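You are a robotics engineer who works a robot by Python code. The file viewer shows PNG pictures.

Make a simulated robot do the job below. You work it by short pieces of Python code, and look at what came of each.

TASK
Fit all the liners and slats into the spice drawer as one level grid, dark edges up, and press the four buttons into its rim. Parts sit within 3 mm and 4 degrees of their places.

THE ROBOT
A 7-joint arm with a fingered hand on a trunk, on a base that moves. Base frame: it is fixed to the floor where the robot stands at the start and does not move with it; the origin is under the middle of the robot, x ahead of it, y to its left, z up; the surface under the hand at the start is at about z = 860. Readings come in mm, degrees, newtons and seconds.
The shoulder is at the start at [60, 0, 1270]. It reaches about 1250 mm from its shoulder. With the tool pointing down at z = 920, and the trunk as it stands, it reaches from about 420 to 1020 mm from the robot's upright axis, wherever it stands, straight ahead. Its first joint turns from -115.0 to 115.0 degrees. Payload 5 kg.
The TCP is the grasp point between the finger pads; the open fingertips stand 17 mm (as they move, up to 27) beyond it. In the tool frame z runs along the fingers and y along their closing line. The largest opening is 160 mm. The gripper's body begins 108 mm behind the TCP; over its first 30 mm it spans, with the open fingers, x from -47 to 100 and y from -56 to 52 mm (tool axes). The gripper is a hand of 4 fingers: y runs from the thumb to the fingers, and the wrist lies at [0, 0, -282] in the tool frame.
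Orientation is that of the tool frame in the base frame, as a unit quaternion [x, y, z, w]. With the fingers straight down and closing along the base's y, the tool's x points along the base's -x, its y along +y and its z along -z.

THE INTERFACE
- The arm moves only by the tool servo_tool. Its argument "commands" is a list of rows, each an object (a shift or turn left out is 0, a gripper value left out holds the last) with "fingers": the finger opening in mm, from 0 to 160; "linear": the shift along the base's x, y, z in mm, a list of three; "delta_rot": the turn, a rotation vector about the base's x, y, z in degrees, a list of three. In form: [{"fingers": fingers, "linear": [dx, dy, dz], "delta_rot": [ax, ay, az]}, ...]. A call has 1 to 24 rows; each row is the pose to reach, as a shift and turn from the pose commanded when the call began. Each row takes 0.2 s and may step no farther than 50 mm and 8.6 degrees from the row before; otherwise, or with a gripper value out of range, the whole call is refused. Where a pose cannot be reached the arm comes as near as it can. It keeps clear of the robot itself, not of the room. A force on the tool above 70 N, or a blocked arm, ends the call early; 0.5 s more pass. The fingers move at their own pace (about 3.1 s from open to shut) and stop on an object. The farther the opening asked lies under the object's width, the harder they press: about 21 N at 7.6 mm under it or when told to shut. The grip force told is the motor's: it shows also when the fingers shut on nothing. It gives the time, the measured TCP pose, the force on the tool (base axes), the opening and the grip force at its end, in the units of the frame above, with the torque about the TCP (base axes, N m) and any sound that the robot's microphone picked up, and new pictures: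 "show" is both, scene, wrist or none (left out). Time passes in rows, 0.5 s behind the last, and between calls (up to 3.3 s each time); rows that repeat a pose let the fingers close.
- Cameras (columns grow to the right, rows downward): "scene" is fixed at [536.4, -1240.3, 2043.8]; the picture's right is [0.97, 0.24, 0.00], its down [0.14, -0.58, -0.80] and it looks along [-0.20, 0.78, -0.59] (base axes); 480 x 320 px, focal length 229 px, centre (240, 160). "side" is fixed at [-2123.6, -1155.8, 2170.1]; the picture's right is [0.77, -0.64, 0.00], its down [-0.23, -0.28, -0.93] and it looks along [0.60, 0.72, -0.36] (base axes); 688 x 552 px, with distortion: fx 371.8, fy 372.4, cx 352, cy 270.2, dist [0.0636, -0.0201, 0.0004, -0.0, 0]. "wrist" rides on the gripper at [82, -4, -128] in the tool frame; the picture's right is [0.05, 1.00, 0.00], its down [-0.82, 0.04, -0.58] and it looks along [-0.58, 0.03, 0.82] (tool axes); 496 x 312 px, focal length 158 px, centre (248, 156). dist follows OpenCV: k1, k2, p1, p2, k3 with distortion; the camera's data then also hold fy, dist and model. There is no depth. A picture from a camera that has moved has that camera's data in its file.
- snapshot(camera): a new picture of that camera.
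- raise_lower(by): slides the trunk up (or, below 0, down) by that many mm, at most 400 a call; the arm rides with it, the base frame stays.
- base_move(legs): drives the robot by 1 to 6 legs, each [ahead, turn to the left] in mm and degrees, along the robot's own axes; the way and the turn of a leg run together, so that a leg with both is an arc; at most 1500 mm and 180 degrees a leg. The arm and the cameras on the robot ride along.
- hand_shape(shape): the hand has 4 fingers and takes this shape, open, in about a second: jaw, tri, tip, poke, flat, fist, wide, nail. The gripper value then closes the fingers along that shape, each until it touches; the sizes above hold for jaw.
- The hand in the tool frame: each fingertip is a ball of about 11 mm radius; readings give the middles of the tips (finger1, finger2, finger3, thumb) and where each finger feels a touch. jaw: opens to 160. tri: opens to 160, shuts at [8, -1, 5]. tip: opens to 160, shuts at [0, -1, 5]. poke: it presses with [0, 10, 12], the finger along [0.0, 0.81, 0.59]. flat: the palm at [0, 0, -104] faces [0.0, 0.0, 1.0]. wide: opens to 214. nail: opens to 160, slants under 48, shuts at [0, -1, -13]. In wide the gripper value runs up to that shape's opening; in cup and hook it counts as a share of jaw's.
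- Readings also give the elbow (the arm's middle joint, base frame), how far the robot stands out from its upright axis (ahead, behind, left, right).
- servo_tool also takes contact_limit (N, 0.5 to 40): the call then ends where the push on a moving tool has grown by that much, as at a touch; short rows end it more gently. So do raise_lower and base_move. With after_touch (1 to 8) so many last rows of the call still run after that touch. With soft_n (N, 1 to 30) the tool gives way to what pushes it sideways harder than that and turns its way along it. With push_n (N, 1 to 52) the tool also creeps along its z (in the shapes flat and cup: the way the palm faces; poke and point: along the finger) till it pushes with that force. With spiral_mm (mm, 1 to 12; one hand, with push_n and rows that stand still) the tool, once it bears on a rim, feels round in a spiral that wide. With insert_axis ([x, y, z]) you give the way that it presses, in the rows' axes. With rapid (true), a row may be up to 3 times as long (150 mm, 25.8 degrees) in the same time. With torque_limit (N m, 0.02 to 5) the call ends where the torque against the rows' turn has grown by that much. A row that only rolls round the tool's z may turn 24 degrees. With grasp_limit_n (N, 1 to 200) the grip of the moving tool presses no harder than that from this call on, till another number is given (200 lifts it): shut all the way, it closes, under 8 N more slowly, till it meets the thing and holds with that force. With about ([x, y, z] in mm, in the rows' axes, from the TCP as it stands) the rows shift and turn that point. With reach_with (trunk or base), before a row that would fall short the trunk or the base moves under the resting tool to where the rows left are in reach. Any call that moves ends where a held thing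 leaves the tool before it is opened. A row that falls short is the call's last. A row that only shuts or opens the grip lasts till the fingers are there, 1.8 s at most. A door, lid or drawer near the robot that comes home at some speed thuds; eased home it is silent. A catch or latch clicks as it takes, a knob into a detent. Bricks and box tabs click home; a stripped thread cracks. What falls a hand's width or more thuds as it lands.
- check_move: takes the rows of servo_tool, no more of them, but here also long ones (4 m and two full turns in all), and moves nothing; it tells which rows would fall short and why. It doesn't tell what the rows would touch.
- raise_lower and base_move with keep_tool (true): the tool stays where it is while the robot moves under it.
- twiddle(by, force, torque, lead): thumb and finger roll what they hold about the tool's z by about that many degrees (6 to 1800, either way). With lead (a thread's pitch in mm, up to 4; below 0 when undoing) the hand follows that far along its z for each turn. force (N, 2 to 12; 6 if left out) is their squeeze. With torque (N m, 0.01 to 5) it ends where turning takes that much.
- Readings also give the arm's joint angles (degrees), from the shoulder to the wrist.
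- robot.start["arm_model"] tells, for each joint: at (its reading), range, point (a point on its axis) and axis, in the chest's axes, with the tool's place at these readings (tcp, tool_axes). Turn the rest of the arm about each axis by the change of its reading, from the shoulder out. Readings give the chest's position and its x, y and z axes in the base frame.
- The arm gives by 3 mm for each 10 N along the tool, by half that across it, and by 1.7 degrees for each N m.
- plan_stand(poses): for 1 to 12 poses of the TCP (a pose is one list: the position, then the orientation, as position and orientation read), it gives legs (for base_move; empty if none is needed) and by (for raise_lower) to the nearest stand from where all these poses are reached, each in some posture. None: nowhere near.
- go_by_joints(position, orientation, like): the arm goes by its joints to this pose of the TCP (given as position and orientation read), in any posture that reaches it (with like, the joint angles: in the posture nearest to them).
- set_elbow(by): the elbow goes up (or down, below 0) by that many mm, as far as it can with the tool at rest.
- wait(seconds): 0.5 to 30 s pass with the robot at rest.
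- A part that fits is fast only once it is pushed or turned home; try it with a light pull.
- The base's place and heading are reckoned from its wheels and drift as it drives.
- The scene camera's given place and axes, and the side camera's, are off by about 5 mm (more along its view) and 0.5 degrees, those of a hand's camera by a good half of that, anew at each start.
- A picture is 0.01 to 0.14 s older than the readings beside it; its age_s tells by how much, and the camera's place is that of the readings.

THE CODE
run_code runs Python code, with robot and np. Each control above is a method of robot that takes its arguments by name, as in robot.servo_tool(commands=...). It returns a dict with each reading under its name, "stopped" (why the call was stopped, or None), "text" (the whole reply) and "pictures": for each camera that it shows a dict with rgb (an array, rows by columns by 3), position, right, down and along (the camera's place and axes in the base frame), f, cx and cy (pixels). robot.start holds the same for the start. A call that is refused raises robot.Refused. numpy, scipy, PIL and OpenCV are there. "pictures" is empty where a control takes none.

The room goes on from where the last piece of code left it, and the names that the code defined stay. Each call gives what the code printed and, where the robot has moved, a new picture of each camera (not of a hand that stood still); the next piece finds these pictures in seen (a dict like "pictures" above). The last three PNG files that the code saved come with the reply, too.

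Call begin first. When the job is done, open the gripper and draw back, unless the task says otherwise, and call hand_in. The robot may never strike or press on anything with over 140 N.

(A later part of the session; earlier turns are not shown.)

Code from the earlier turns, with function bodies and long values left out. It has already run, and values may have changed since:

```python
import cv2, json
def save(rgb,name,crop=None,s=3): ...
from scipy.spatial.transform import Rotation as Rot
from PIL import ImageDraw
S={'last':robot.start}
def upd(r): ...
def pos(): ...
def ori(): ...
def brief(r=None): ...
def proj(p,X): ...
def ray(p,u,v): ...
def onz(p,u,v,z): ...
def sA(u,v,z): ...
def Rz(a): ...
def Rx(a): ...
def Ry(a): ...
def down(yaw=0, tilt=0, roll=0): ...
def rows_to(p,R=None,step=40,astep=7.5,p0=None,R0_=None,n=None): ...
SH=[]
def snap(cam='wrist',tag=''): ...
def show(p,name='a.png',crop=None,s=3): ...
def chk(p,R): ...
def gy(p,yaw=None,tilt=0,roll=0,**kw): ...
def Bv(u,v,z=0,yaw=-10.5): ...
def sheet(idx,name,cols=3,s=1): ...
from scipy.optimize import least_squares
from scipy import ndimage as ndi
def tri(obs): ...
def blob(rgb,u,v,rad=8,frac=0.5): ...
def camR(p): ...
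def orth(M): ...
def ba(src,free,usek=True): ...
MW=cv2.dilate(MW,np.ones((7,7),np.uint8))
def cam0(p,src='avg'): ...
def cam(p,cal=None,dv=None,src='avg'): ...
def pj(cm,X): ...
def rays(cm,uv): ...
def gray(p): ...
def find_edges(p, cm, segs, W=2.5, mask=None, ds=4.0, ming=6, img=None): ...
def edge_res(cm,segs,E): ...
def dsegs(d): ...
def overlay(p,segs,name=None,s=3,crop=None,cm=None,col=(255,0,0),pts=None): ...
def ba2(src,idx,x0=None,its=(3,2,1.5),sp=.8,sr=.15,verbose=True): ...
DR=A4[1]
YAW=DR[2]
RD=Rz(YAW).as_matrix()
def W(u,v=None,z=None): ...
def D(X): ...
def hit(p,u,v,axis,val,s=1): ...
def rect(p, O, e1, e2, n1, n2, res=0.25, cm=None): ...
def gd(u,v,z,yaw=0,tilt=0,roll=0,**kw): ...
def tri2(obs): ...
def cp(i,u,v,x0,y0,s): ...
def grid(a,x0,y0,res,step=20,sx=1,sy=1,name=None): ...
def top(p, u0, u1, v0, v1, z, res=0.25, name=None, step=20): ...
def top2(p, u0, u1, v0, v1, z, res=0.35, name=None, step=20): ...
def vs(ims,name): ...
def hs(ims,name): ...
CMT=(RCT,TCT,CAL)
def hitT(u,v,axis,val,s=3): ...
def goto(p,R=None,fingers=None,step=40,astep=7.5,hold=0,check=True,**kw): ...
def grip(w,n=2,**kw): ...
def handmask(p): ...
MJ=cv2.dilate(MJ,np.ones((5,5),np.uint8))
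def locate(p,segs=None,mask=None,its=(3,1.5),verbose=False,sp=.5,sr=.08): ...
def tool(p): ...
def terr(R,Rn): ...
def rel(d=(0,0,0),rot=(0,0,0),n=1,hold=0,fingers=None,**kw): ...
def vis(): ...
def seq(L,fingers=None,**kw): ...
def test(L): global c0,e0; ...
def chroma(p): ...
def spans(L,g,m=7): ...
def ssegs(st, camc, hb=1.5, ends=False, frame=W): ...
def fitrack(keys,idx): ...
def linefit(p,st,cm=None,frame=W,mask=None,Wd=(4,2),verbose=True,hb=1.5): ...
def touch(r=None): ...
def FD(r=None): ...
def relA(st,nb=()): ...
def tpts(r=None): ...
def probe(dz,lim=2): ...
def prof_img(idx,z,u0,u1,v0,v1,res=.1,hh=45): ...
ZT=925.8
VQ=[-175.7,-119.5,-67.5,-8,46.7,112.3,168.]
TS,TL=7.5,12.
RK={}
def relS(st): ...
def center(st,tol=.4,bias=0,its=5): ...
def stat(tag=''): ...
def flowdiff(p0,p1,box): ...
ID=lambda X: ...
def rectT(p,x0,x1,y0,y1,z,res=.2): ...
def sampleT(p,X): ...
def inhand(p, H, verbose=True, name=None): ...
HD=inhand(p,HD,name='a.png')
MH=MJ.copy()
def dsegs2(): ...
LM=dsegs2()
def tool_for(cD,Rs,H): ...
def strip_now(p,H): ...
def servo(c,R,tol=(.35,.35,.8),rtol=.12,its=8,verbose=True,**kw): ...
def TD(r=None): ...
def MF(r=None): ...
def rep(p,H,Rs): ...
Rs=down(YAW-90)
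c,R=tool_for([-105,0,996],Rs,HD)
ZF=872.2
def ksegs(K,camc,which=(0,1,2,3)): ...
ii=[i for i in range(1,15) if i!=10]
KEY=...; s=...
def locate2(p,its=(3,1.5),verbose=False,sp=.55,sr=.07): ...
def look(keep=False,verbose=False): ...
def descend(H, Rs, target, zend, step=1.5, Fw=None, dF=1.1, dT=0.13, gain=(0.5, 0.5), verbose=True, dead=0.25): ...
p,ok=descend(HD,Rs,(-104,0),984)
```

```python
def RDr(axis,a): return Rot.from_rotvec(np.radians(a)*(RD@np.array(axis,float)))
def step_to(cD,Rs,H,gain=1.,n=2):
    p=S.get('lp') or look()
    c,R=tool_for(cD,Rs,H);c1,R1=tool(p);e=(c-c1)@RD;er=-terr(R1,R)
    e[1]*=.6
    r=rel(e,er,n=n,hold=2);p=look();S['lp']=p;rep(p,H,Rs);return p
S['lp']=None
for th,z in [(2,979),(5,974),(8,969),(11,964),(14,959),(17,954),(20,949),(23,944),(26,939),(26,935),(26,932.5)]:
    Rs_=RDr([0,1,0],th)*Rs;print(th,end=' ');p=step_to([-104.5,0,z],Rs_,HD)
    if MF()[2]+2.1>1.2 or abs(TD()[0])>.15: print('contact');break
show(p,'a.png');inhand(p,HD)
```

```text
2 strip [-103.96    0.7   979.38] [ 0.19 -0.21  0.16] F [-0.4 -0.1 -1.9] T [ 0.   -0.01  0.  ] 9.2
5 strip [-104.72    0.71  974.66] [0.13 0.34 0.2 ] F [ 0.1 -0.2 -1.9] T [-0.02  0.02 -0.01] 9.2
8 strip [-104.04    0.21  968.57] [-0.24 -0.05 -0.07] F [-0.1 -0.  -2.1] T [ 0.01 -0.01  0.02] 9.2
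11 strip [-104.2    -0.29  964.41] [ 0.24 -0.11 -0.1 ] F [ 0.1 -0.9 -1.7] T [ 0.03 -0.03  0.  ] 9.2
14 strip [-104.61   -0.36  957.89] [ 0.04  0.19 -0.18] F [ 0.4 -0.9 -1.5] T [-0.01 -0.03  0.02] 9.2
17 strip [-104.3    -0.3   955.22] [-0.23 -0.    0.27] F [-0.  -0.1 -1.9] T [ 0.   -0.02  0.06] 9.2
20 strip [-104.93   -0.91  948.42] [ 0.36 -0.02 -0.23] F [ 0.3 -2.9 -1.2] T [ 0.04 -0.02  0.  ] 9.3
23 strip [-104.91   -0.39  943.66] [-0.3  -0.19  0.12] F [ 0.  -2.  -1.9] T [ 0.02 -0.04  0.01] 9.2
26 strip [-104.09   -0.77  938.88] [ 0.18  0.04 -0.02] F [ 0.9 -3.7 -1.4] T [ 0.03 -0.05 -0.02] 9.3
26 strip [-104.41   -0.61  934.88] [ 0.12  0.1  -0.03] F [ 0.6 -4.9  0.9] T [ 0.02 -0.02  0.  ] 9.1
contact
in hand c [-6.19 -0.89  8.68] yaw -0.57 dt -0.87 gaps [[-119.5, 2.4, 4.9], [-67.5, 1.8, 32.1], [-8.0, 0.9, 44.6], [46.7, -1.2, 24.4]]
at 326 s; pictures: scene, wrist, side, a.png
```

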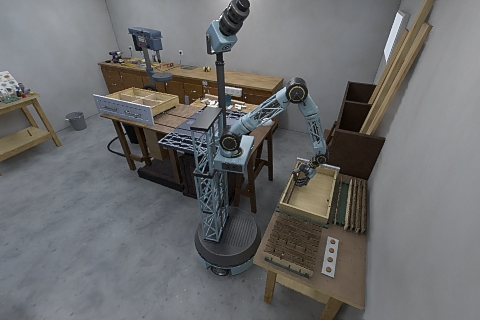

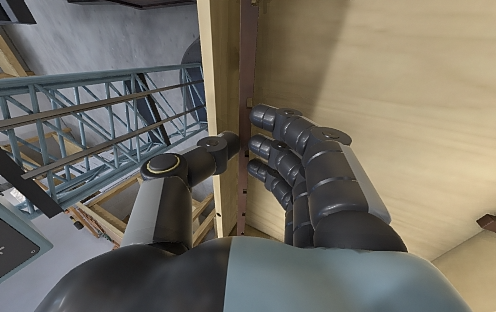

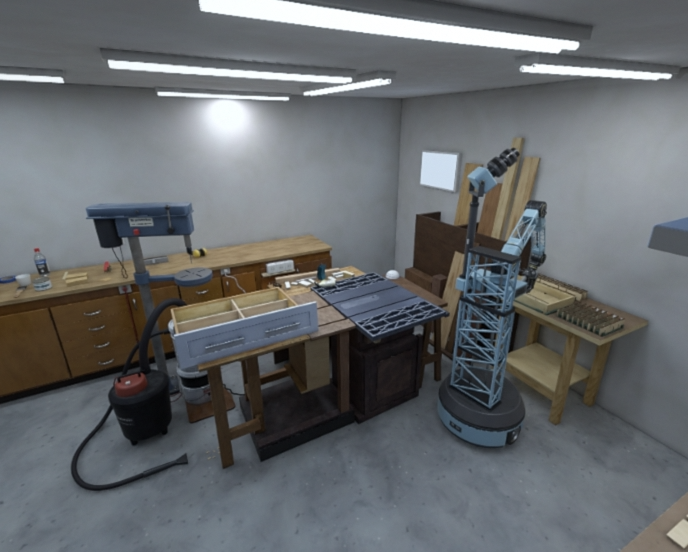

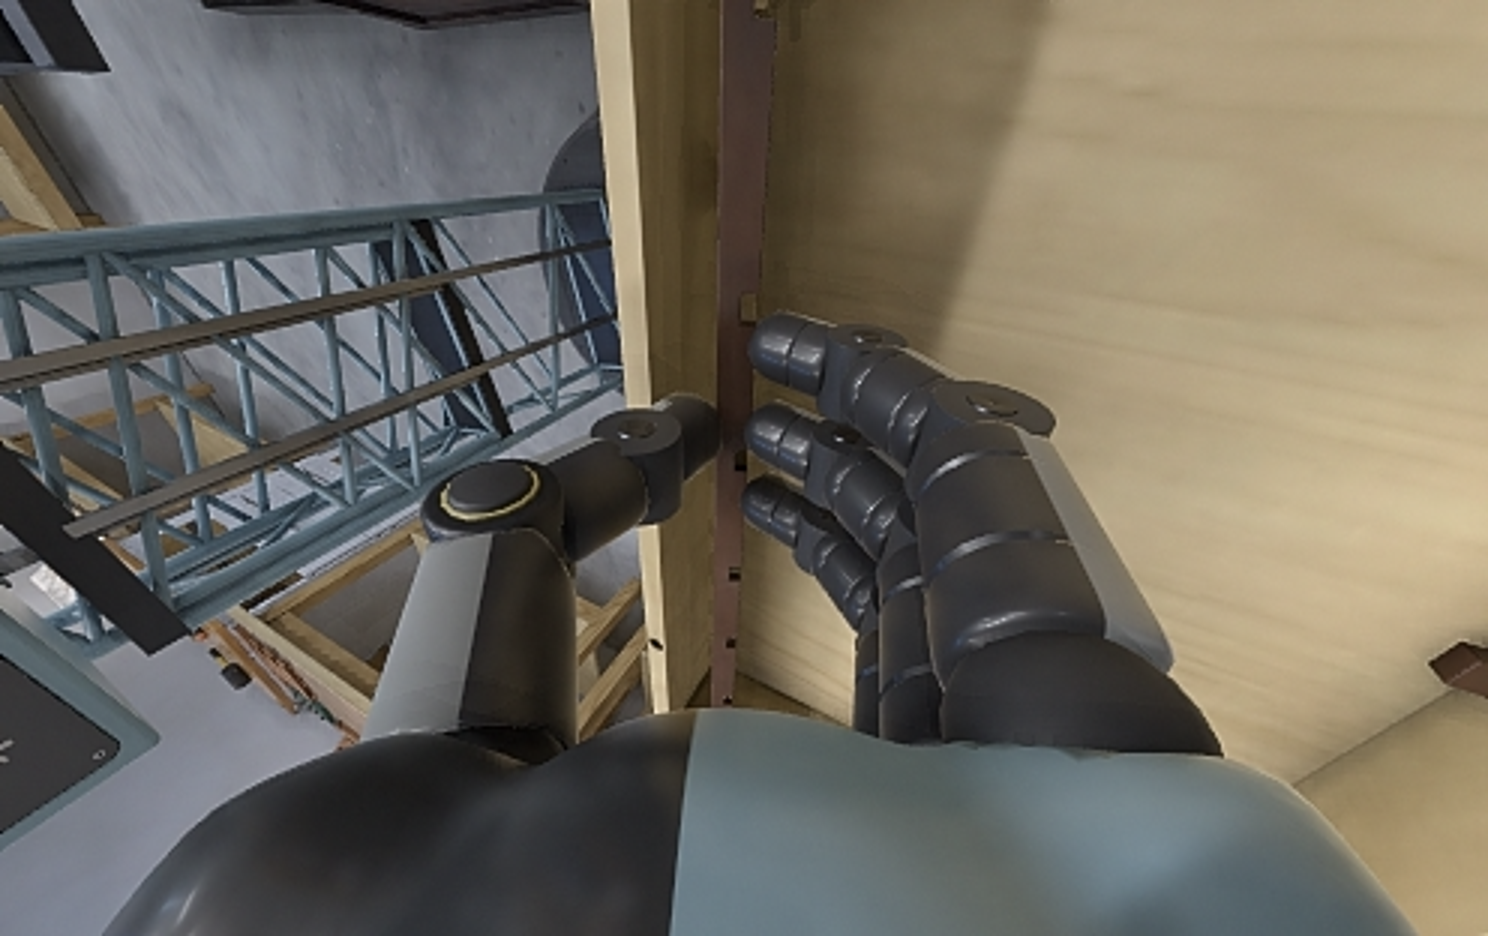

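```python
stat();rel((0,-1.1,0),hold=2);stat();print(MF(),TD());p=look(verbose=True);rep(p,HD,Rs_);print(S['last']['fingertips'])
H2=inhand(p,HD,name='a.png')
```

```text
[-99.94   3.7  940.2 ] w 9.1 gf 20.5 T [0.02, -0.02, 0.0] ['mean force: [-0.41, -4.94, 0.86]', 'touch: [[30.0, 5.4, 5.2], [-0.2, 4.7, 7.3], [-30.0, 6.1, 7.1], [0.5, -7.2, 5.7]]'] 
 [-100.33    3.62  940.4 ] w 9.1 gf 21.1 T [-0.02, -0.05, -0.02] ['mean force: [-0.51, -3.0, -1.55]', 'touch: [[30.3, 4.5, 5.9], [0.5, 5.3, 6.8], [-29.1, 5.0, 6.9], [-0.2, -6.7, 4.5]]'] 
[ 0.08 -3.04 -1.55] [-0.01 -0.05 -0.02]
locate n 80 8 dv [-0.23 -0.33 -0.4   0.01  0.05 -0.03] sd [0.34 0.28 0.17 0.06 0.08 0.05]
strip [-104.74   -0.64  935.32] [ 0.1   0.09 -0.  ] F [ 0.1 -3.  -1.6] T [-0.01 -0.05 -0.02] 9.1
[[29.7, 13.3, 5.8], [-0.1, 13.0, 5.2], [-29.5, 14.1, 6.4], [0.0, -16.1, 2.9]]
in hand c [-6.06 -0.94  8.64] yaw -0.50 dt -0.60 gaps [[-119.5, 2.5, 5.1], [-67.5, 1.8, 33.7], [-8.0, 0.9, 45.9], [46.7, -1.0, 24.3]]
at 326 s; pictures: scene, wrist, side, a.png
```

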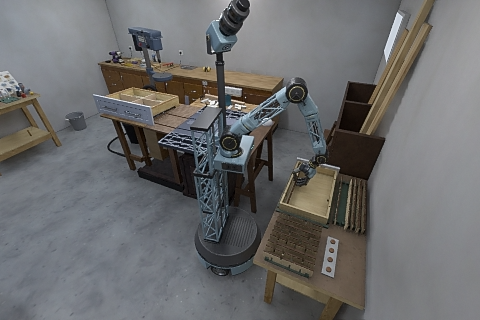

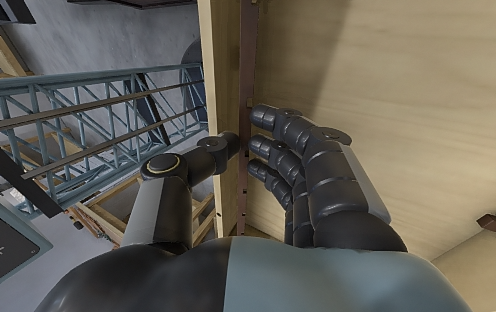

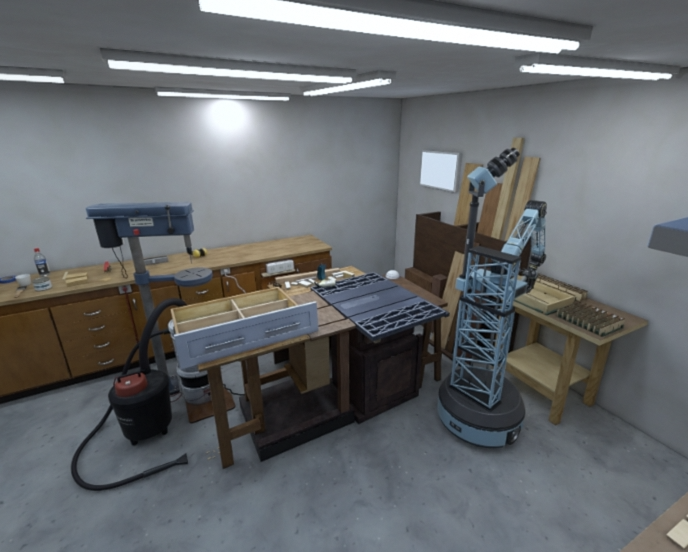

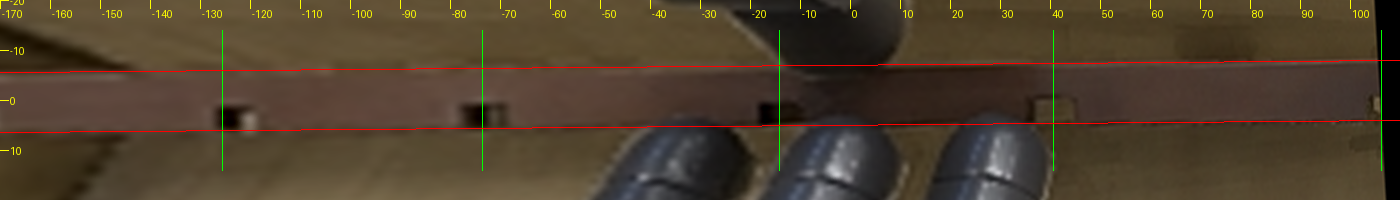

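```python
for k in range(3):
    if MF()[1]>-.8: break
    rel((0,-.6,0),hold=2);print(MF().round(1))
for k in range(8):
    f=MF();r=rel((0,np.clip(f[1]*.15,-.5,.5) if abs(f[1])>1 else 0,-1.2),hold=2);p=look();rep(p,HD,Rs_);print('   ',tpts())
    if MF()[2]>2.5: break
H2=inhand(p,HD,name='a.png')
```

```text
[ 0.2 -0.8 -2.4]
strip [-105.05   -0.57  933.12] [ 0.07 -0.02  0.11] F [-0.3  0.3 -1.8] T [-0.05 -0.02 -0.02] 9.4
    [[30.1, 5.5, 6.2], [0.2, 5.4, 6.6], [-29.9, 5.3, 6.7], [0.0, -7.5, 6.1]]
strip [-104.97   -0.61  932.72] [ 0.01 -0.01  0.13] F [ 0.1  0.4 -2. ] T [-0.05 -0.01  0.01] 9.4
    [[30.3, 5.2, 5.6], [0.2, 5.4, 7.6], [-30.6, 4.6, 8.2], [-0.5, -6.5, 6.4]]
strip [-104.89   -0.36  931.74] [-0.04  0.02  0.14] F [ 0.1 -0.2 -2. ] T [-0.04 -0.05  0.01] 9.4
    [[30.6, 5.0, 6.5], [-0.7, 5.3, 7.2], [-29.2, 5.2, 7.0], [0.3, -6.8, 5.3]]
strip [-104.06   -0.2   930.09] [ 0.01 -0.01  0.11] F [-0.3 -0.5 -1.4] T [-0.07 -0.02 -0.02] 9.4
    [[30.5, 4.9, 6.0], [-0.2, 5.3, 6.7], [-30.4, 4.6, 7.2], [-0.6, -6.9, 6.3]]
strip [-103.94    0.03  929.04] [0.   0.02 0.11] F [ 0.1 -0.7 -1.1] T [-0.08  0.    0.02] 9.4
    [[29.8, 4.9, 6.6], [-0.2, 5.2, 7.1], [-30.2, 5.0, 6.4], [0.0, -7.1, 5.2]]
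strip [-103.83    0.09  927.62] [-0.08  0.05  0.13] F [ 0.   0.2 -1.7] T [-0.1  -0.02  0.  ] 9.4
    [[30.0, 4.9, 7.0], [-0.4, 4.9, 6.6], [-30.2, 5.4, 7.5], [-0.3, -7.7, 6.3]]
strip [-104.06   -0.49  927.14] [-0.07  0.    0.11] F [ 0.5  0.2 -0.1] T [-0.11 -0.03  0.04] 9.4
    [[30.6, 5.5, 6.9], [0.0, 5.4, 6.8], [-30.2, 5.4, 7.5], [0.6, -6.7, 5.1]]
strip [-103.59   -0.68  926.8 ] [-0.07  0.01  0.14] F [ 1.7 -0.2  2.7] T [-0.09 -0.01  0.  ] 9.1
    [[30.6, 4.9, 6.7], [0.3, 4.6, 7.1], [-29.6, 4.9, 7.5], [0.0, -6.7, 5.3]]
in hand c [-4.81 -0.66  6.25] yaw 0.22 dt -1.01 gaps [[-119.5, 0.4, 72.0], [-67.5, -0.3, 46.3], [-8.0, 0.2, 32.5], [46.7, -0.0, 29.8]]
at 333 s; pictures: scene, wrist, side, a.png
```

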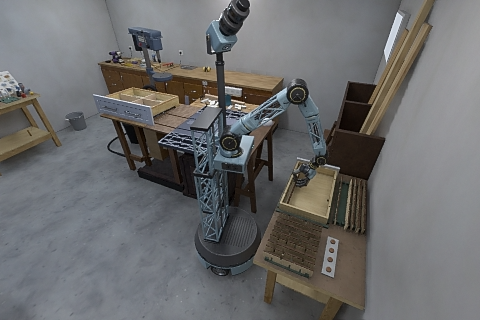

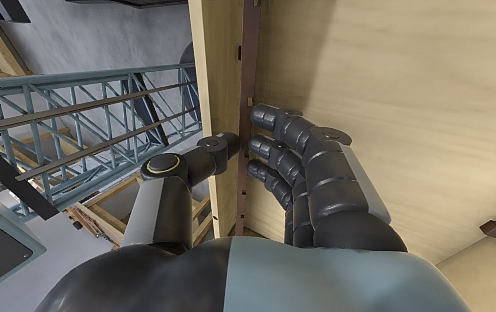

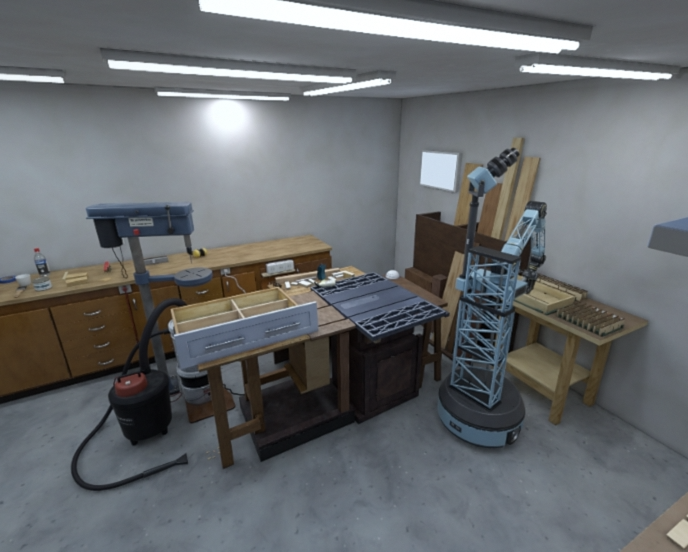

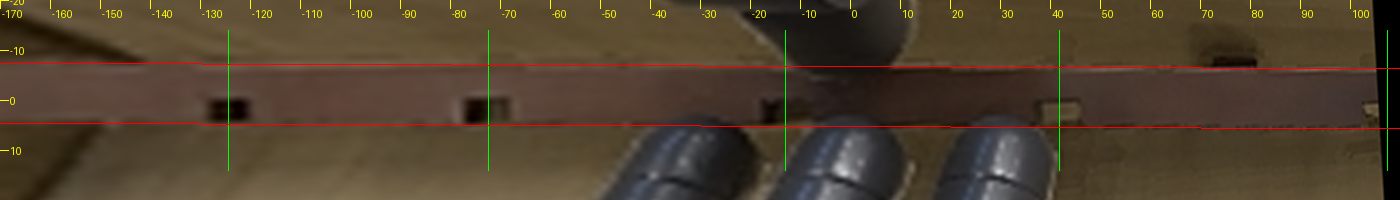

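```python
def toolD(p=None):
    p=p or look();c,R=tool(p);return D(c),RD.T@R
def fpos(p=None):
    c,R=toolD(p);return [(c+R@np.array(t)).round(1).tolist() for t in S['last']['fingertips']]
def moveF(Fp,Rn,w,pt,n=3,**kw):
    # put tool point pt at Fp (drawer frame) with orientation Rn
    p=look();c1,R1=tool(p);c=W(Fp)-Rn.apply(pt)
    r=rel((c-c1)@RD,-terr(R1,Rn),n=n,hold=2,fingers=w,**kw);print(fpos()[1::2],MF().round(1),r['grip_width'],[t is not None for t in tpts()],r['stopped'] or '');return r
rel((0,0,.8),hold=1);print(fpos())
r=grip(14,3);print(fpos(),MF(),tpts())
p=look();show(p,'a.png',(110,0,390,250),4)
```

```text
[[-91.4, 33.8, 921.1], [-91.3, 4.0, 921.8], [-91.7, -26.0, 920.6], [-116.4, 4.0, 936.6]]
[[-90.2, 34.2, 917.5], [-88.6, 3.8, 918.0], [-88.8, -26.0, 918.4], [-119.0, 4.9, 936.8]] [0.96 0.21 1.44] [None, None, None, None]
at 335 s; pictures: scene, wrist, side, a.png
```

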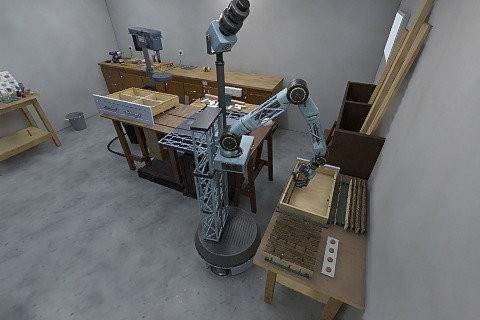

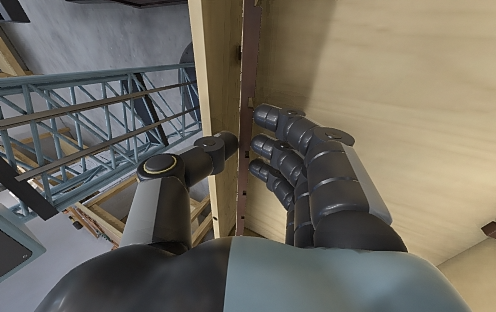

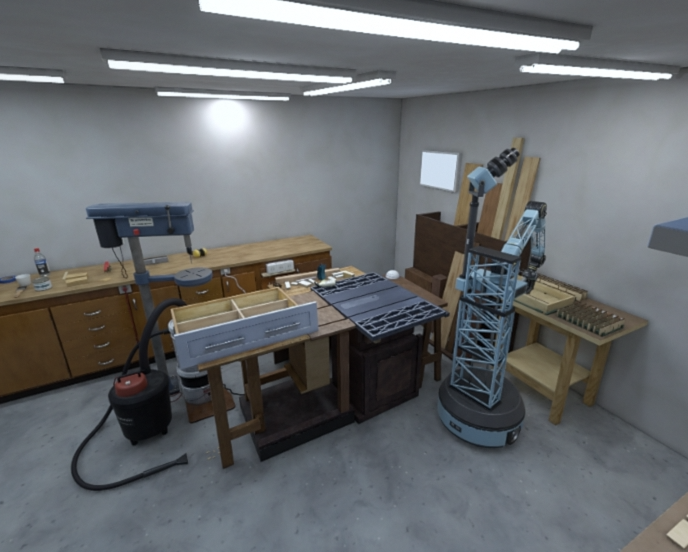

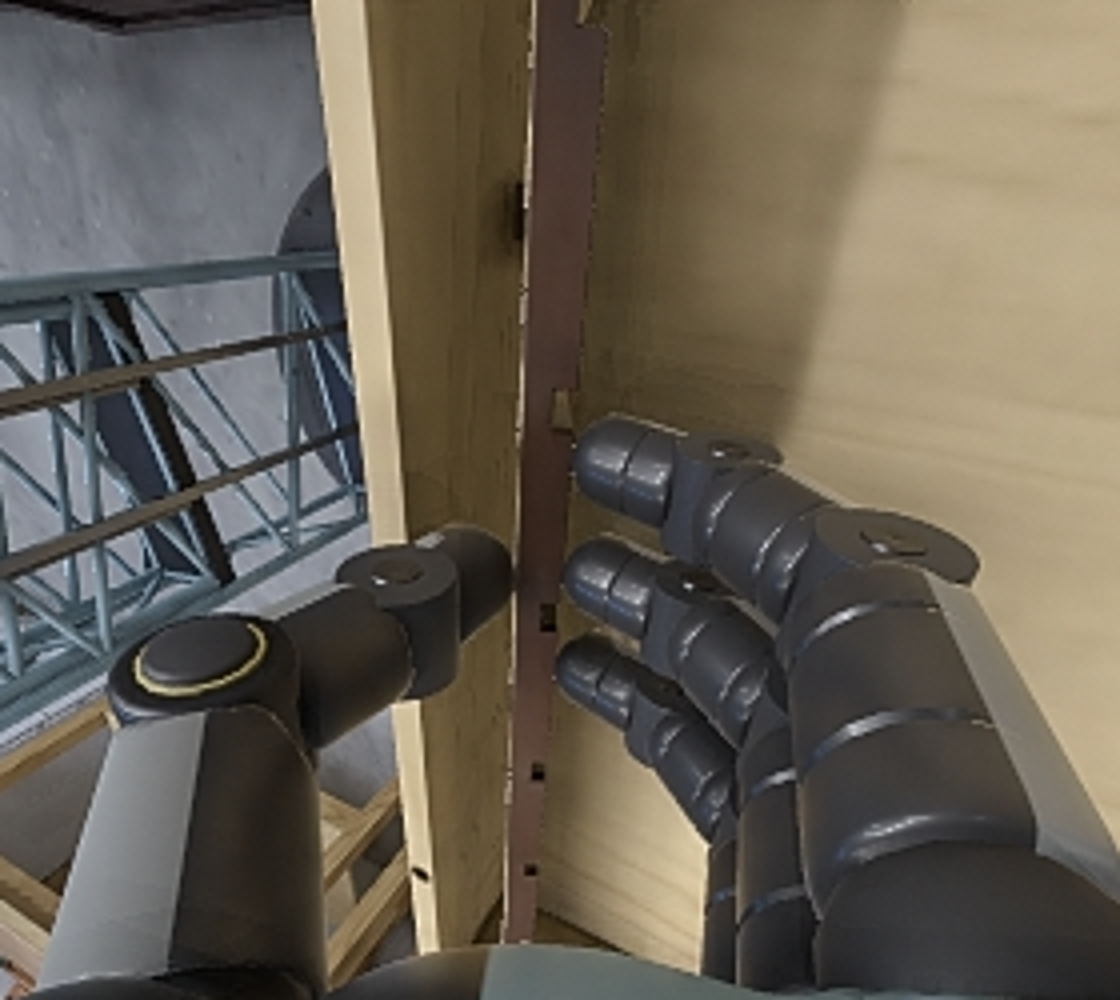

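```python
for th,w,Fu in [(31,17.5,-91),(36,21,-93),(40,25,-95),(40,30,-98),(40,30,-103),(40,30,-108),(40,30,-112),(40,30,-115)]:
    r=moveF([Fu,4,918.5],RDr([0,1,0],th)*Rs,w,[0,10.5+w/2,6],n=4)
    if np.linalg.norm(MF())>3: break
p=look();show(p,'a.png')
```

```text
[[-93.2, 4.1, 919.0], [-122.1, 3.6, 940.9]] [ 0.5  0.1 -0.1] 14.1 [False, False, False, False] 
[[-95.7, 3.8, 919.7], [-126.2, 4.2, 945.6]] [ 0.5 -0.2  0.1] 17.3 [False, False, False, False] 
[[-95.5, 4.0, 918.7], [-130.5, 3.7, 951.3]] [ 0.2 -0.3  0.2] 24.9 [False, False, False, False] 
[[-98.8, 3.9, 918.6], [-137.8, 3.9, 954.1]] [ 0.2 -0.3 -0.2] 29.8 [False, False, False, False] 
[[-105.1, 3.6, 917.0], [-144.3, 3.2, 952.3]] [ 0.2 -0.  -0. ] 29.8 [False, False, False, False] 
[[-107.7, 3.3, 919.7], [-146.8, 2.9, 955.0]] [0.4 0.1 0.2] 29.8 [False, False, False, False] 
[[-114.6, 5.0, 919.0], [-153.6, 5.5, 954.5]] [0.5 0.3 0.4] 29.8 [False, False, False, False] 
[[-115.1, 2.8, 919.1], [-154.2, 2.6, 954.5]] [-0.2 -0.   0.4] 29.8 [False, False, False, False]
at 345 s; pictures: scene, wrist, side, a.png
```

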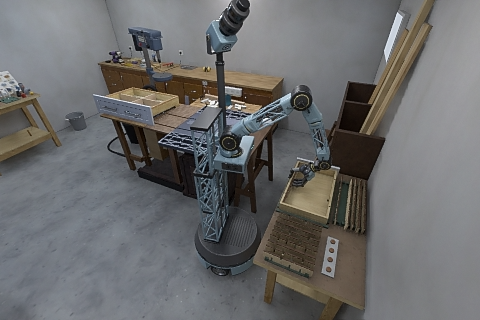

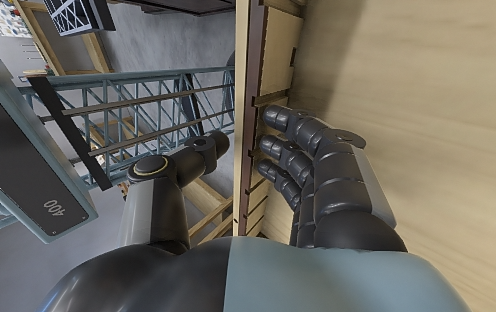

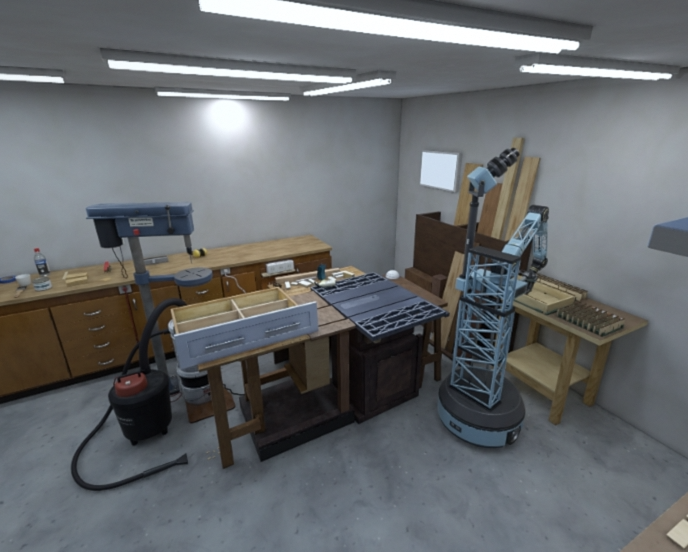

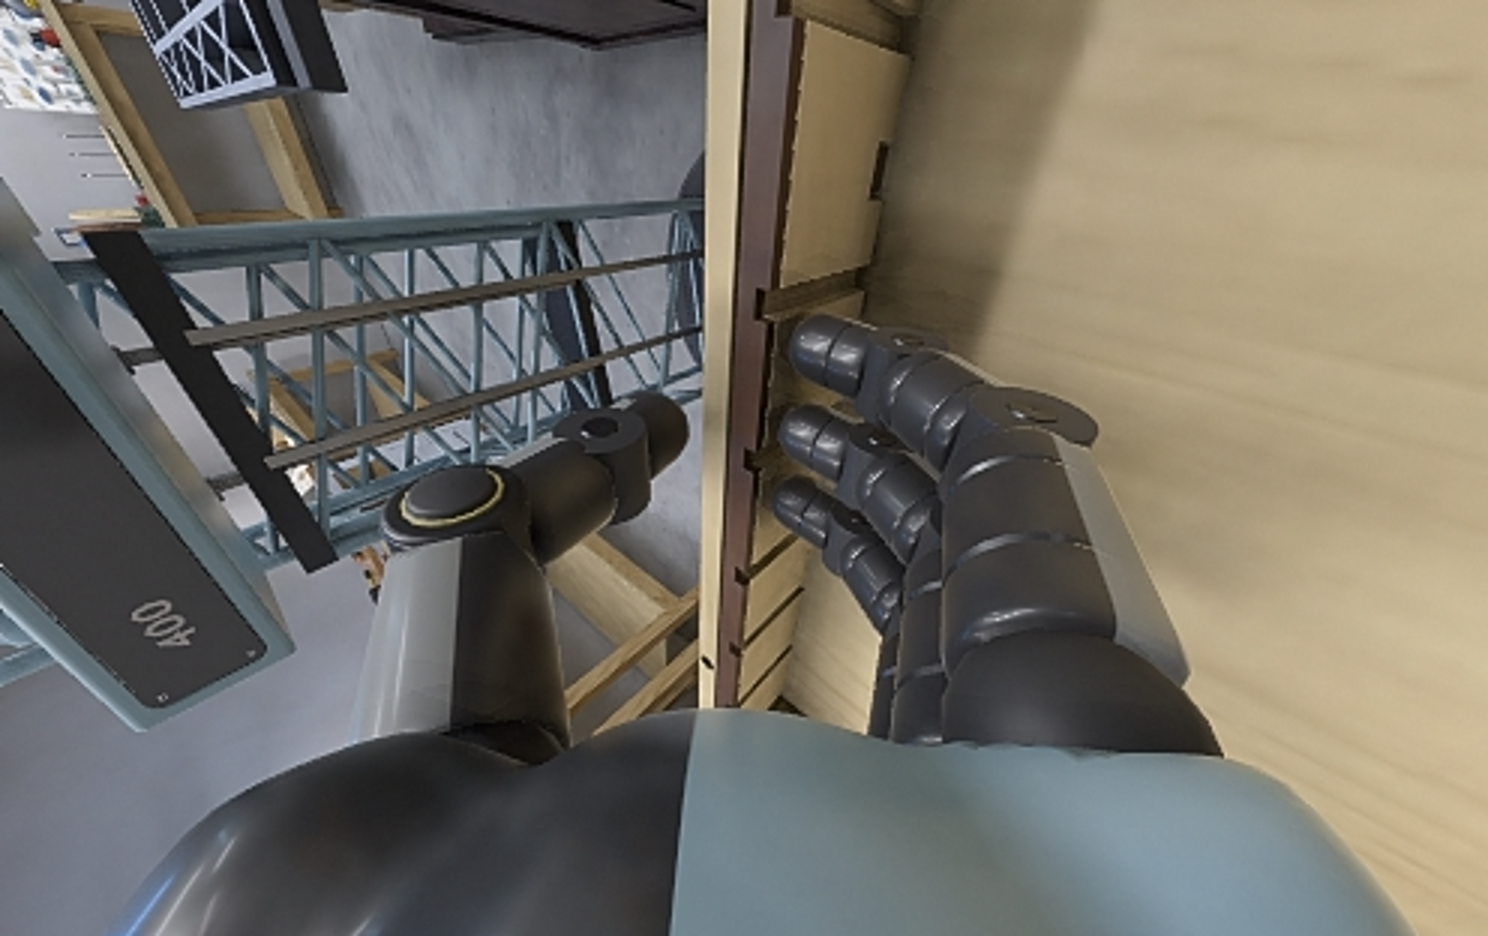

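```python
R40=RDr([0,1,0],40)*Rs
moveF([-106,4,918.5],R40,30,[0,25.5,6]);
moveF([-104,4,918.5],R40,50,[0,35.5,6],n=5);moveF([-104,4,918.5],R40,70,[0,45.5,6],n=5);grip(70)
moveF([-106,4,893],R40,70,[0,45.5,6],n=4)
r=rel((-18,0,0),n=18,contact_limit=4);print(fpos(),r['stopped'])
for k in range(3):
    rel((-.8,0,0),hold=2);print(fpos(),MF().round(1),tpts())
    if MF()[0]>5: break
rel((20,0,0),n=3);rel((20,0,70),n=4);grip(14)
gd(-100,0,1010,-90,0);gd(-133,-120,990,-90,15,hold=2);p1=look(True);gd(-133,150,990,-90,15,hold=2);p2=look(True)
vs([top2(q,-160,-110,v0,v0+260,932.2,.18,step=10) for q,v0 in ((p1,-250),(p2,-10))],'a.png')
```

```text
[[-107.4, 2.9, 918.3], [-146.5, 2.6, 953.7]] [-0.1  0.2  0.4] 29.8 [False, False, False, False] 
[[-103.8, 3.1, 916.9], [-158.9, 3.9, 967.0]] [-0.2 -0.1  0. ] 49.2 [False, False, False, False] 
[[-105.0, 4.6, 916.6], [-174.5, 5.2, 979.3]] [-0.  -0.3 -0.4] 69.3 [False, False, False, False] 
[[-106.3, 3.1, 891.8], [-175.7, 3.4, 954.6]] [-0.2  0.3 -0.7] 69.3 [False, False, False, False] 
[[-118.5, 33.1, 891.9], [-118.4, 3.3, 892.2], [-119.3, -26.1, 893.6], [-188.9, 4.5, 953.3]] stopped in row 16: the force on the tool changed by as much as was asked; the commanded pose now lies on the row's line, as far along as the tool got
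[[-118.6, 33.9, 891.7], [-118.4, 4.1, 892.0], [-119.4, -25.3, 893.3], [-189.1, 5.2, 953.0]] [ 4.2  1.3 -0.4] [[29.1, 39.1, 11.5], [0.3, 39.0, 11.9], [-30.0, 38.5, 11.9], None]
[[-118.9, 34.3, 891.9], [-118.7, 4.5, 892.1], [-118.8, -24.5, 891.3], [-189.5, 5.5, 952.9]] [ 6.6  0.7 -0.1] [[29.6, 38.4, 12.2], [-0.4, 39.8, 12.5], [-29.5, 39.4, 12.2], None]
at 366 s; pictures: scene, wrist, side, a.png
```

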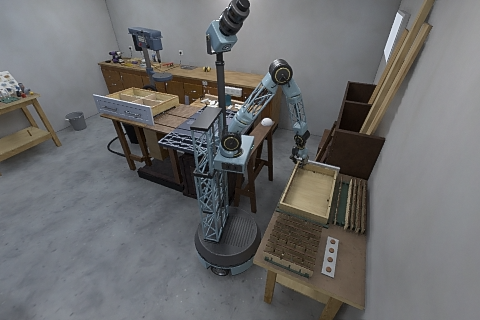

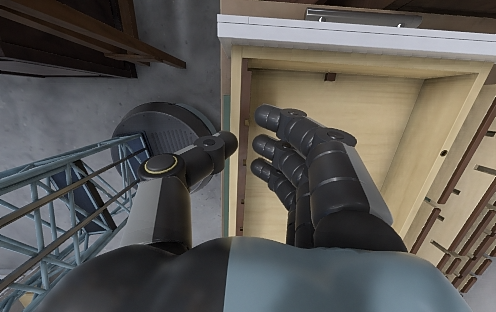

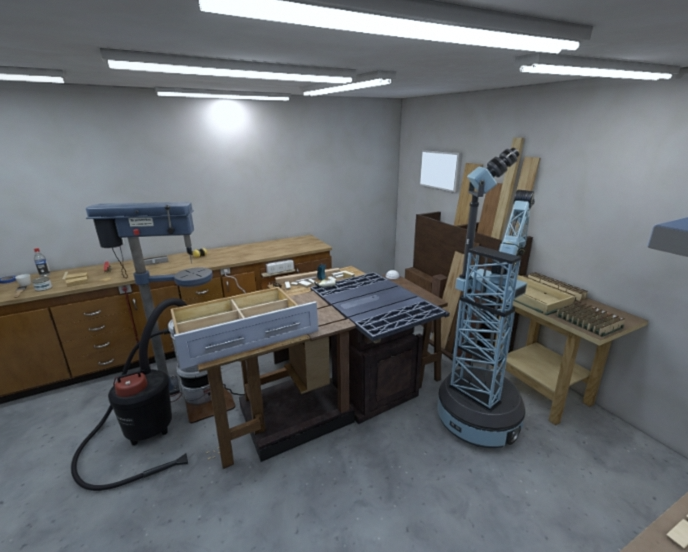

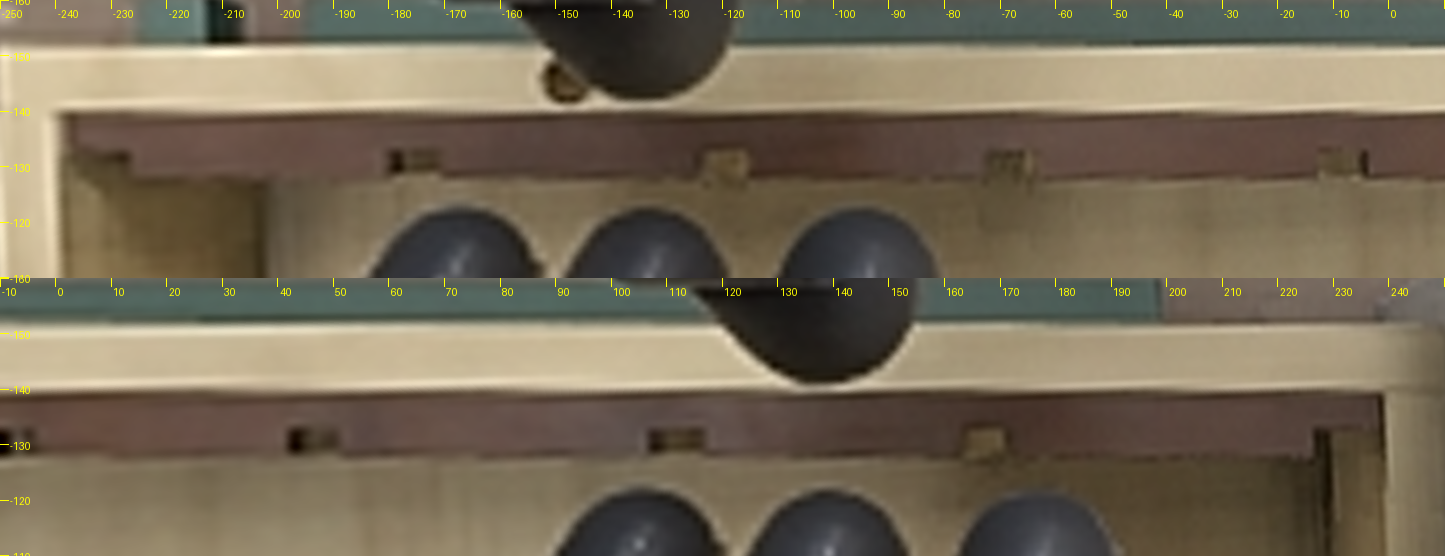

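```python
GP=np.array([0,-.4,5.])
def relS(st):
    p=snap();SH.pop();x,s=linefit(p,st,verbose=False,hb=3);c,R=tool(p);c=D(c+R@GP);n=s['R'][:,1]
    return (c-s['c'])@n,c,x,n,p
def hover(key,yaw,along,roll=0,zh=1010,w=None):
    st=RK[key];e=Rz(st['ang']).apply([1,0,0]);w=w or st['t']+2.5
    g=st['c']+e*along;Rn=RDr(e,roll)*down(YAW+yaw)
    if abs(S['last']['grip_width']-w)>.7: grip(w+4);grip(w)
    goto(W(g[0],g[1],zh)-Rn.apply(GP),Rn);S['yaw']=YAW+yaw
    r=goto(W(g[0],g[1],ZT+22)-Rn.apply(GP),Rn,hold=1,step=10,contact_limit=4)
    if r['stopped']: raise RuntimeError('touch on the way')
    p=center(st);c,R=tool(p);er=-terr(R,Rn);d=e*((g-D(c+R@GP))@e);print('ori err',er,'along',d)
    rel(d+[0,0,ZT+12-D(c+R@GP)[2]],er,n=2,hold=1);p=center(st)
    return Rn
def sink(key,depth,Fmax=6,steer=True):
    st=RK[key]
    off,c,x,n,p=relS(st)
    for k in range(22):
        dz=min(c[2]-(ZT-depth),1.5 if c[2]<ZT+9 else 3)
        if dz<.3: break
        lat=-n*off*.5 if (steer and abs(off)>.4 and MF()[2]<1) else np.zeros(3)
        r=rel(lat+[0,0,-dz],hold=2);off,c,x,n,p=relS(st);print('off %.2f'%off,c,x[0].round(1),MF().round(1),r['grip_width'],[t and t[1:] for t in tpts()])
        if MF()[2]>Fmax: break
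    return p
gd(150,0,1030,-90,0)
Rn=hover('B4',-90,4,roll=-5);print(S['last']['stands out'],D(pos()))
p=sink('B4',3,Fmax=5);show(p,'a.png',(110,0,390,250),4)
```

```text
centred off 0.13 [324.64   1.5  948.06] line [-0.37  0.05  0.84]
ori err [-0.1   0.63 -0.5 ] along [0.  2.5 0. ]
centred off 0.23 [324.01   4.27 937.84] line [0.16 0.01 0.83]
[1015.0, 310.0, 350.0, 350.0] [323.77   3.55 942.9 ]
off -0.05 [325.35   5.26 934.21] -0.9 [ 0.3  0.2 -0.2] 16.1 [None, None, None, None]
off -0.22 [324.71   5.66 933.84] -0.1 [ 0.1 -0.2  0.2] 16.1 [None, None, None, [-30.8, 9.6]]
off -0.15 [325.2    5.15 931.78] -0.6 [ 0.1 -0.2  0.5] 14.0 [None, None, None, [-32.4, 8.3]]
off 0.08 [324.36   4.91 929.6 ] -0.0 [ 0.4 -0.1  0.8] 16.4 [None, None, None, [-33.2, 6.1]]
off -0.14 [325.98   5.75 929.65] -1.4 [ 0.5 -0.3  2.2] 15.0 [None, None, [27.6, 11.3], [-33.0, 6.6]]
off -0.50 [325.51   6.61 928.97] -0.6 [0.8 0.  4.2] 13.7 [[28.6, 11.4], [28.5, 11.7], None, [-32.0, 5.0]]
off 0.12 [325.05   5.66 928.64] -0.8 [ 2.5 -0.3  5.3] 15.7 [None, None, None, [-31.8, 3.9]]
at 382 s; pictures: scene, wrist, side, a.png
```

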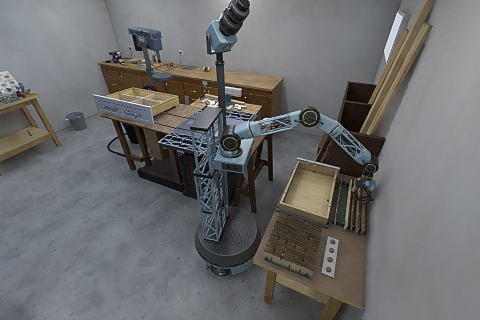

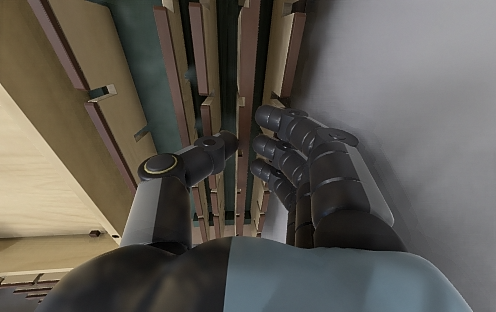

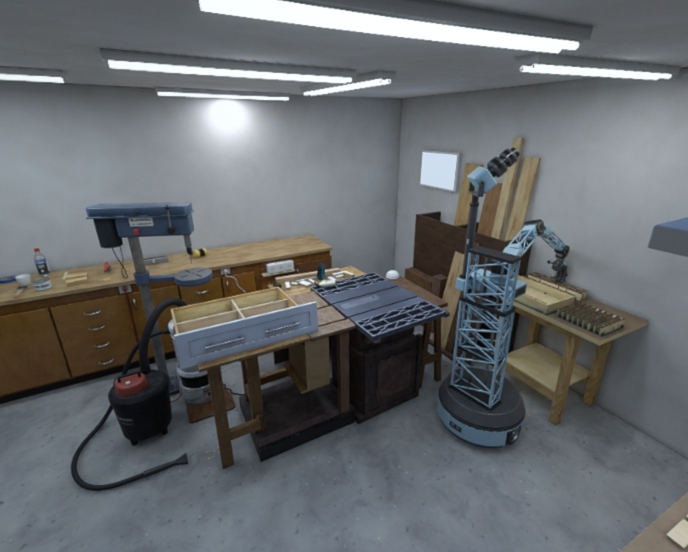

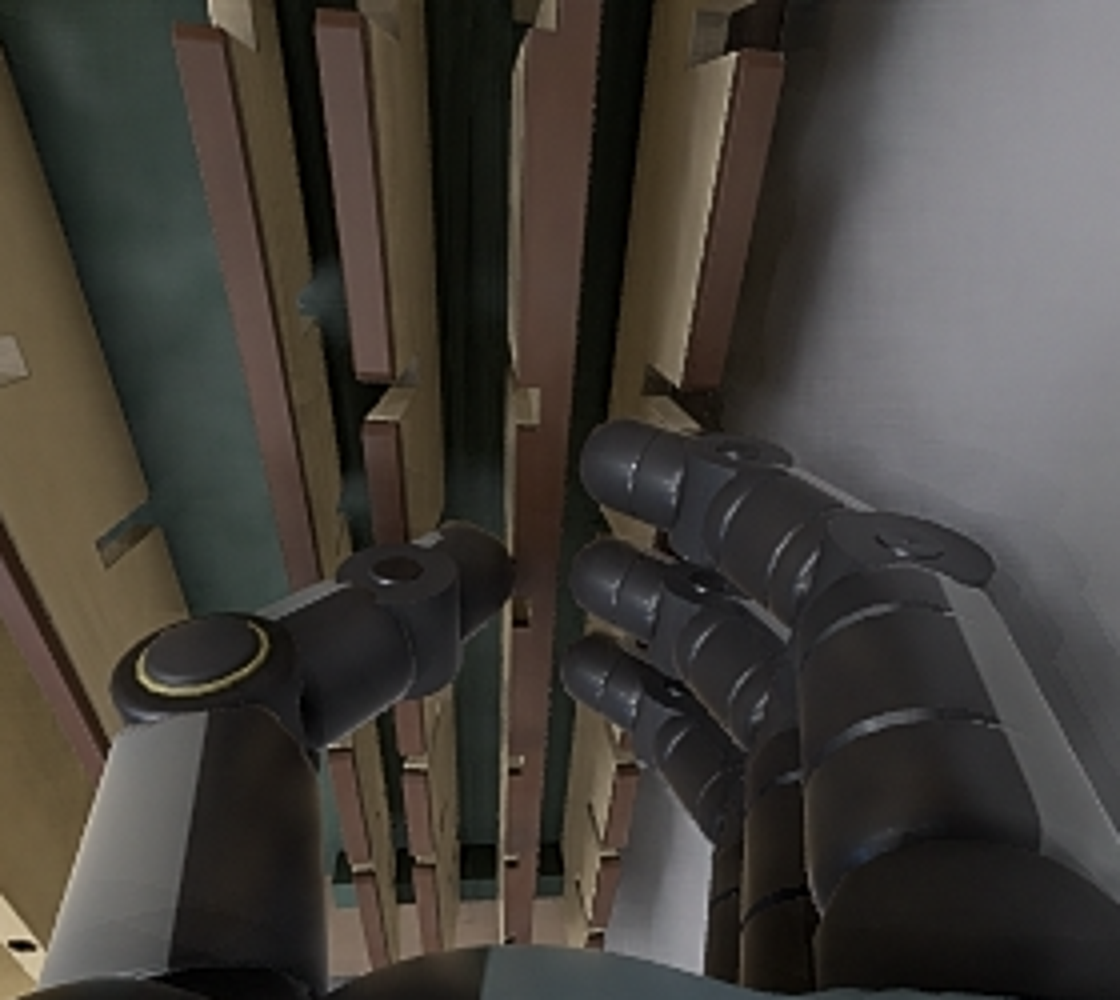

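```python
def st2(key):
    off,c,x,n,p=relS(RK[key]);print('off %.2f'%off,c,x[0].round(1),MF().round(1),S['last']['grip_width'],[t and t[1:] for t in tpts()]);return c
grip(11,3);st2('B4')
for k in range(4):
    rel((.5,0,-1.),hold=2);c=st2('B4')
    if MF()[2]>8 or c[2]<925.3: break
```

```text
off 1.59 [324.75   6.85 926.68] -2.0 [ 0.8 -0.2  1.8] 12.7 [[5.9, 6.0], [5.8, 6.4], [7.1, 5.2], [-5.8, 5.7]]
off 1.46 [325.06   6.51 926.46] -2.1 [-0.4  0.5  2.3] 11.6 [[22.3, 6.4], [23.4, 7.4], [10.5, 6.0], [-15.2, 4.1]]
off 1.03 [326.09   4.75 925.28] -2.7 [-2.1  0.5  4.5] 11.6 [[24.1, 7.1], [20.8, 6.5], [21.3, 6.8], [-14.6, 3.8]]
at 386 s; pictures: scene, wrist, side
```

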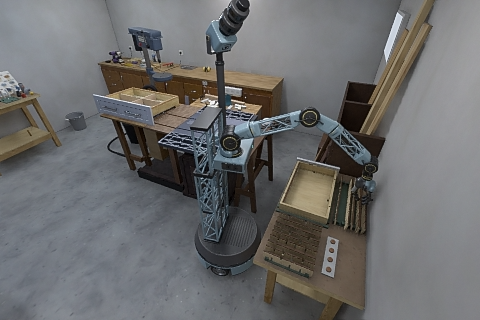

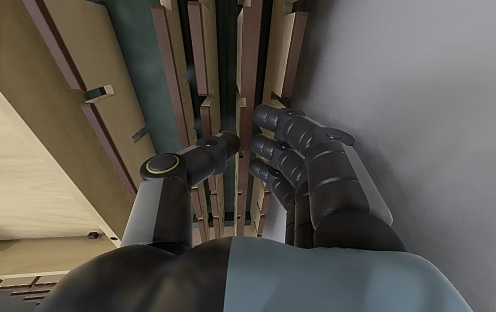

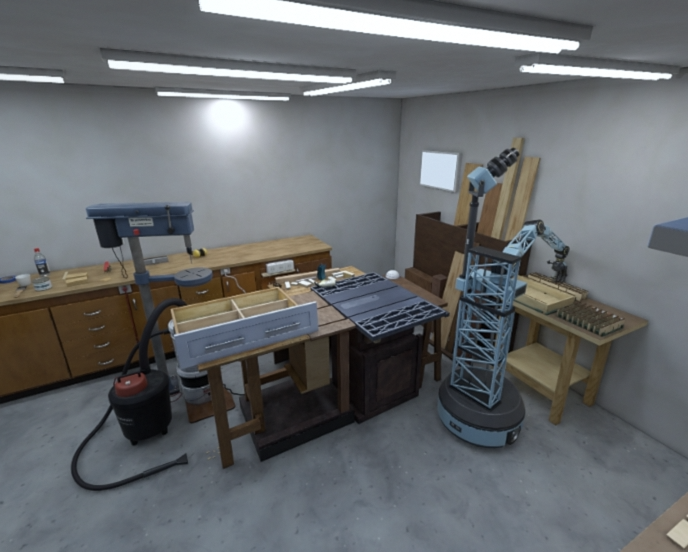

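```python
rel((-.6,0,-1.),hold=2);st2('B4')
grip(0,3);st2('B4')
for k in range(4): rel((0,0,2.5),hold=2);st2('B4')
print(TD())
```

```text
off 1.45 [324.89   5.49 925.31] -1.9 [-1.9  0.4  6.2] 11.7 [[19.1, 6.2], [18.0, 6.6], [19.5, 6.2], [-7.7, 3.5]]
off 1.90 [325.08   5.12 925.71] -2.6 [-1.4 -0.1  5.6] 11.5 [[9.8, 5.0], [8.3, 5.2], [10.8, 4.9], [-5.5, 4.0]]
off 1.99 [325.4    5.01 926.5 ] -3.0 [-0.4  0.2 -0.3] 11.0 [[7.6, 4.4], [7.4, 5.0], [8.7, 4.7], [-4.5, 4.2]]
off 0.71 [326.41   5.7  927.63] -2.8 [-0.  -0.1 -1. ] 10.9 [[7.3, 5.3], [7.2, 4.3], [7.2, 5.5], [-4.9, 4.2]]
off 1.81 [326.05   5.68 929.38] -3.5 [-0.1  0.1 -2. ] 10.9 [[7.5, 4.6], [7.1, 4.5], [6.2, 5.5], [-4.9, 4.0]]
off 2.07 [325.81   5.6  931.91] -3.5 [-0.4  0.1 -1.7] 10.9 [[6.9, 4.9], [7.0, 4.9], [7.6, 4.6], [-5.3, 4.0]]
[0.02 0.   0.  ]
at 391 s; pictures: scene, wrist, side
```

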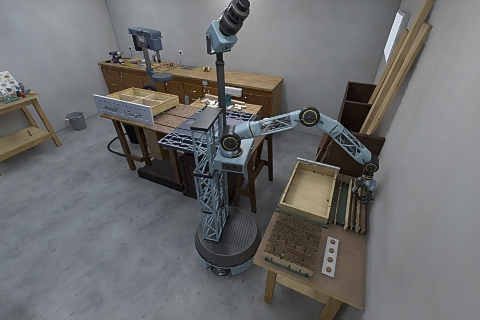

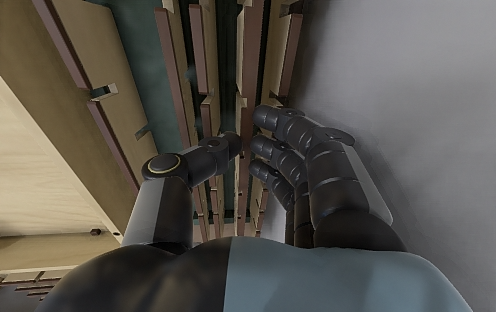

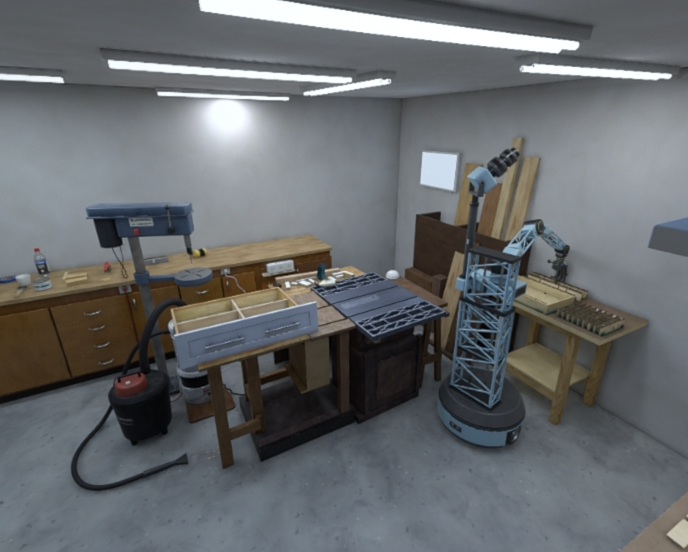

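```python
r=rel((0,0,30),n=8,contact_limit=4);stat()
r=rel((0,0,55),n=6,hold=1);stat()
p=snap();show(p,'c.png',(110,0,390,250),4)
goto(W(100,4,1022),Rn,step=15,hold=2);stat()
p=look(True);HD=inhand(p,dict(c=[-5,1,4.5],yaw=0,pitch=0,t=TL,L=238.7,gaps=VQ,gy=-3.6),name='b.png');show(p,'a.png',(110,0,390,250),4)
```

```text
[326.95   5.51 968.  ] w 10.9 gf 21.1 T [0.01, 0.0, 0.01] ['touch: [[30.6, 6.5, 5.4], [-0.2, 7.4, 5.0], [-29.2, 7.0, 5.2], [-0.3, -5.6, 4.2]]'] 
 [ 326.56    5.43 1022.1 ] w 10.9 gf 21.3 T [0.0, 0.01, -0.04] ['touch: [[30.0, 6.9, 4.6], [-0.2, 6.6, 5.0], [-30.1, 6.2, 5.2], [-0.1, -5.9, 4.4]]'] 
 [  97.69    3.41 1022.3 ] w 10.9 gf 20.7 T [0.03, -0.03, -0.03] ['mean force: [-0.63, -0.07, -1.89]', 'touch: [[29.9, 6.7, 5.1], [-0.5, 6.8, 4.9], [-30.2, 6.6, 5.0], [0.0, -5.2, 4.9]]'] 
in hand c [-5.    0.89  4.86] yaw -0.16 dt -0.18 gaps [[-119.5, 1.7, 50.0], [-67.5, -0.1, 36.2], [-8.0, 0.4, 47.3], [46.7, 0.0, 99.1]]
at 398 s; pictures: scene, wrist, side, c.png, b.png, a.png
```

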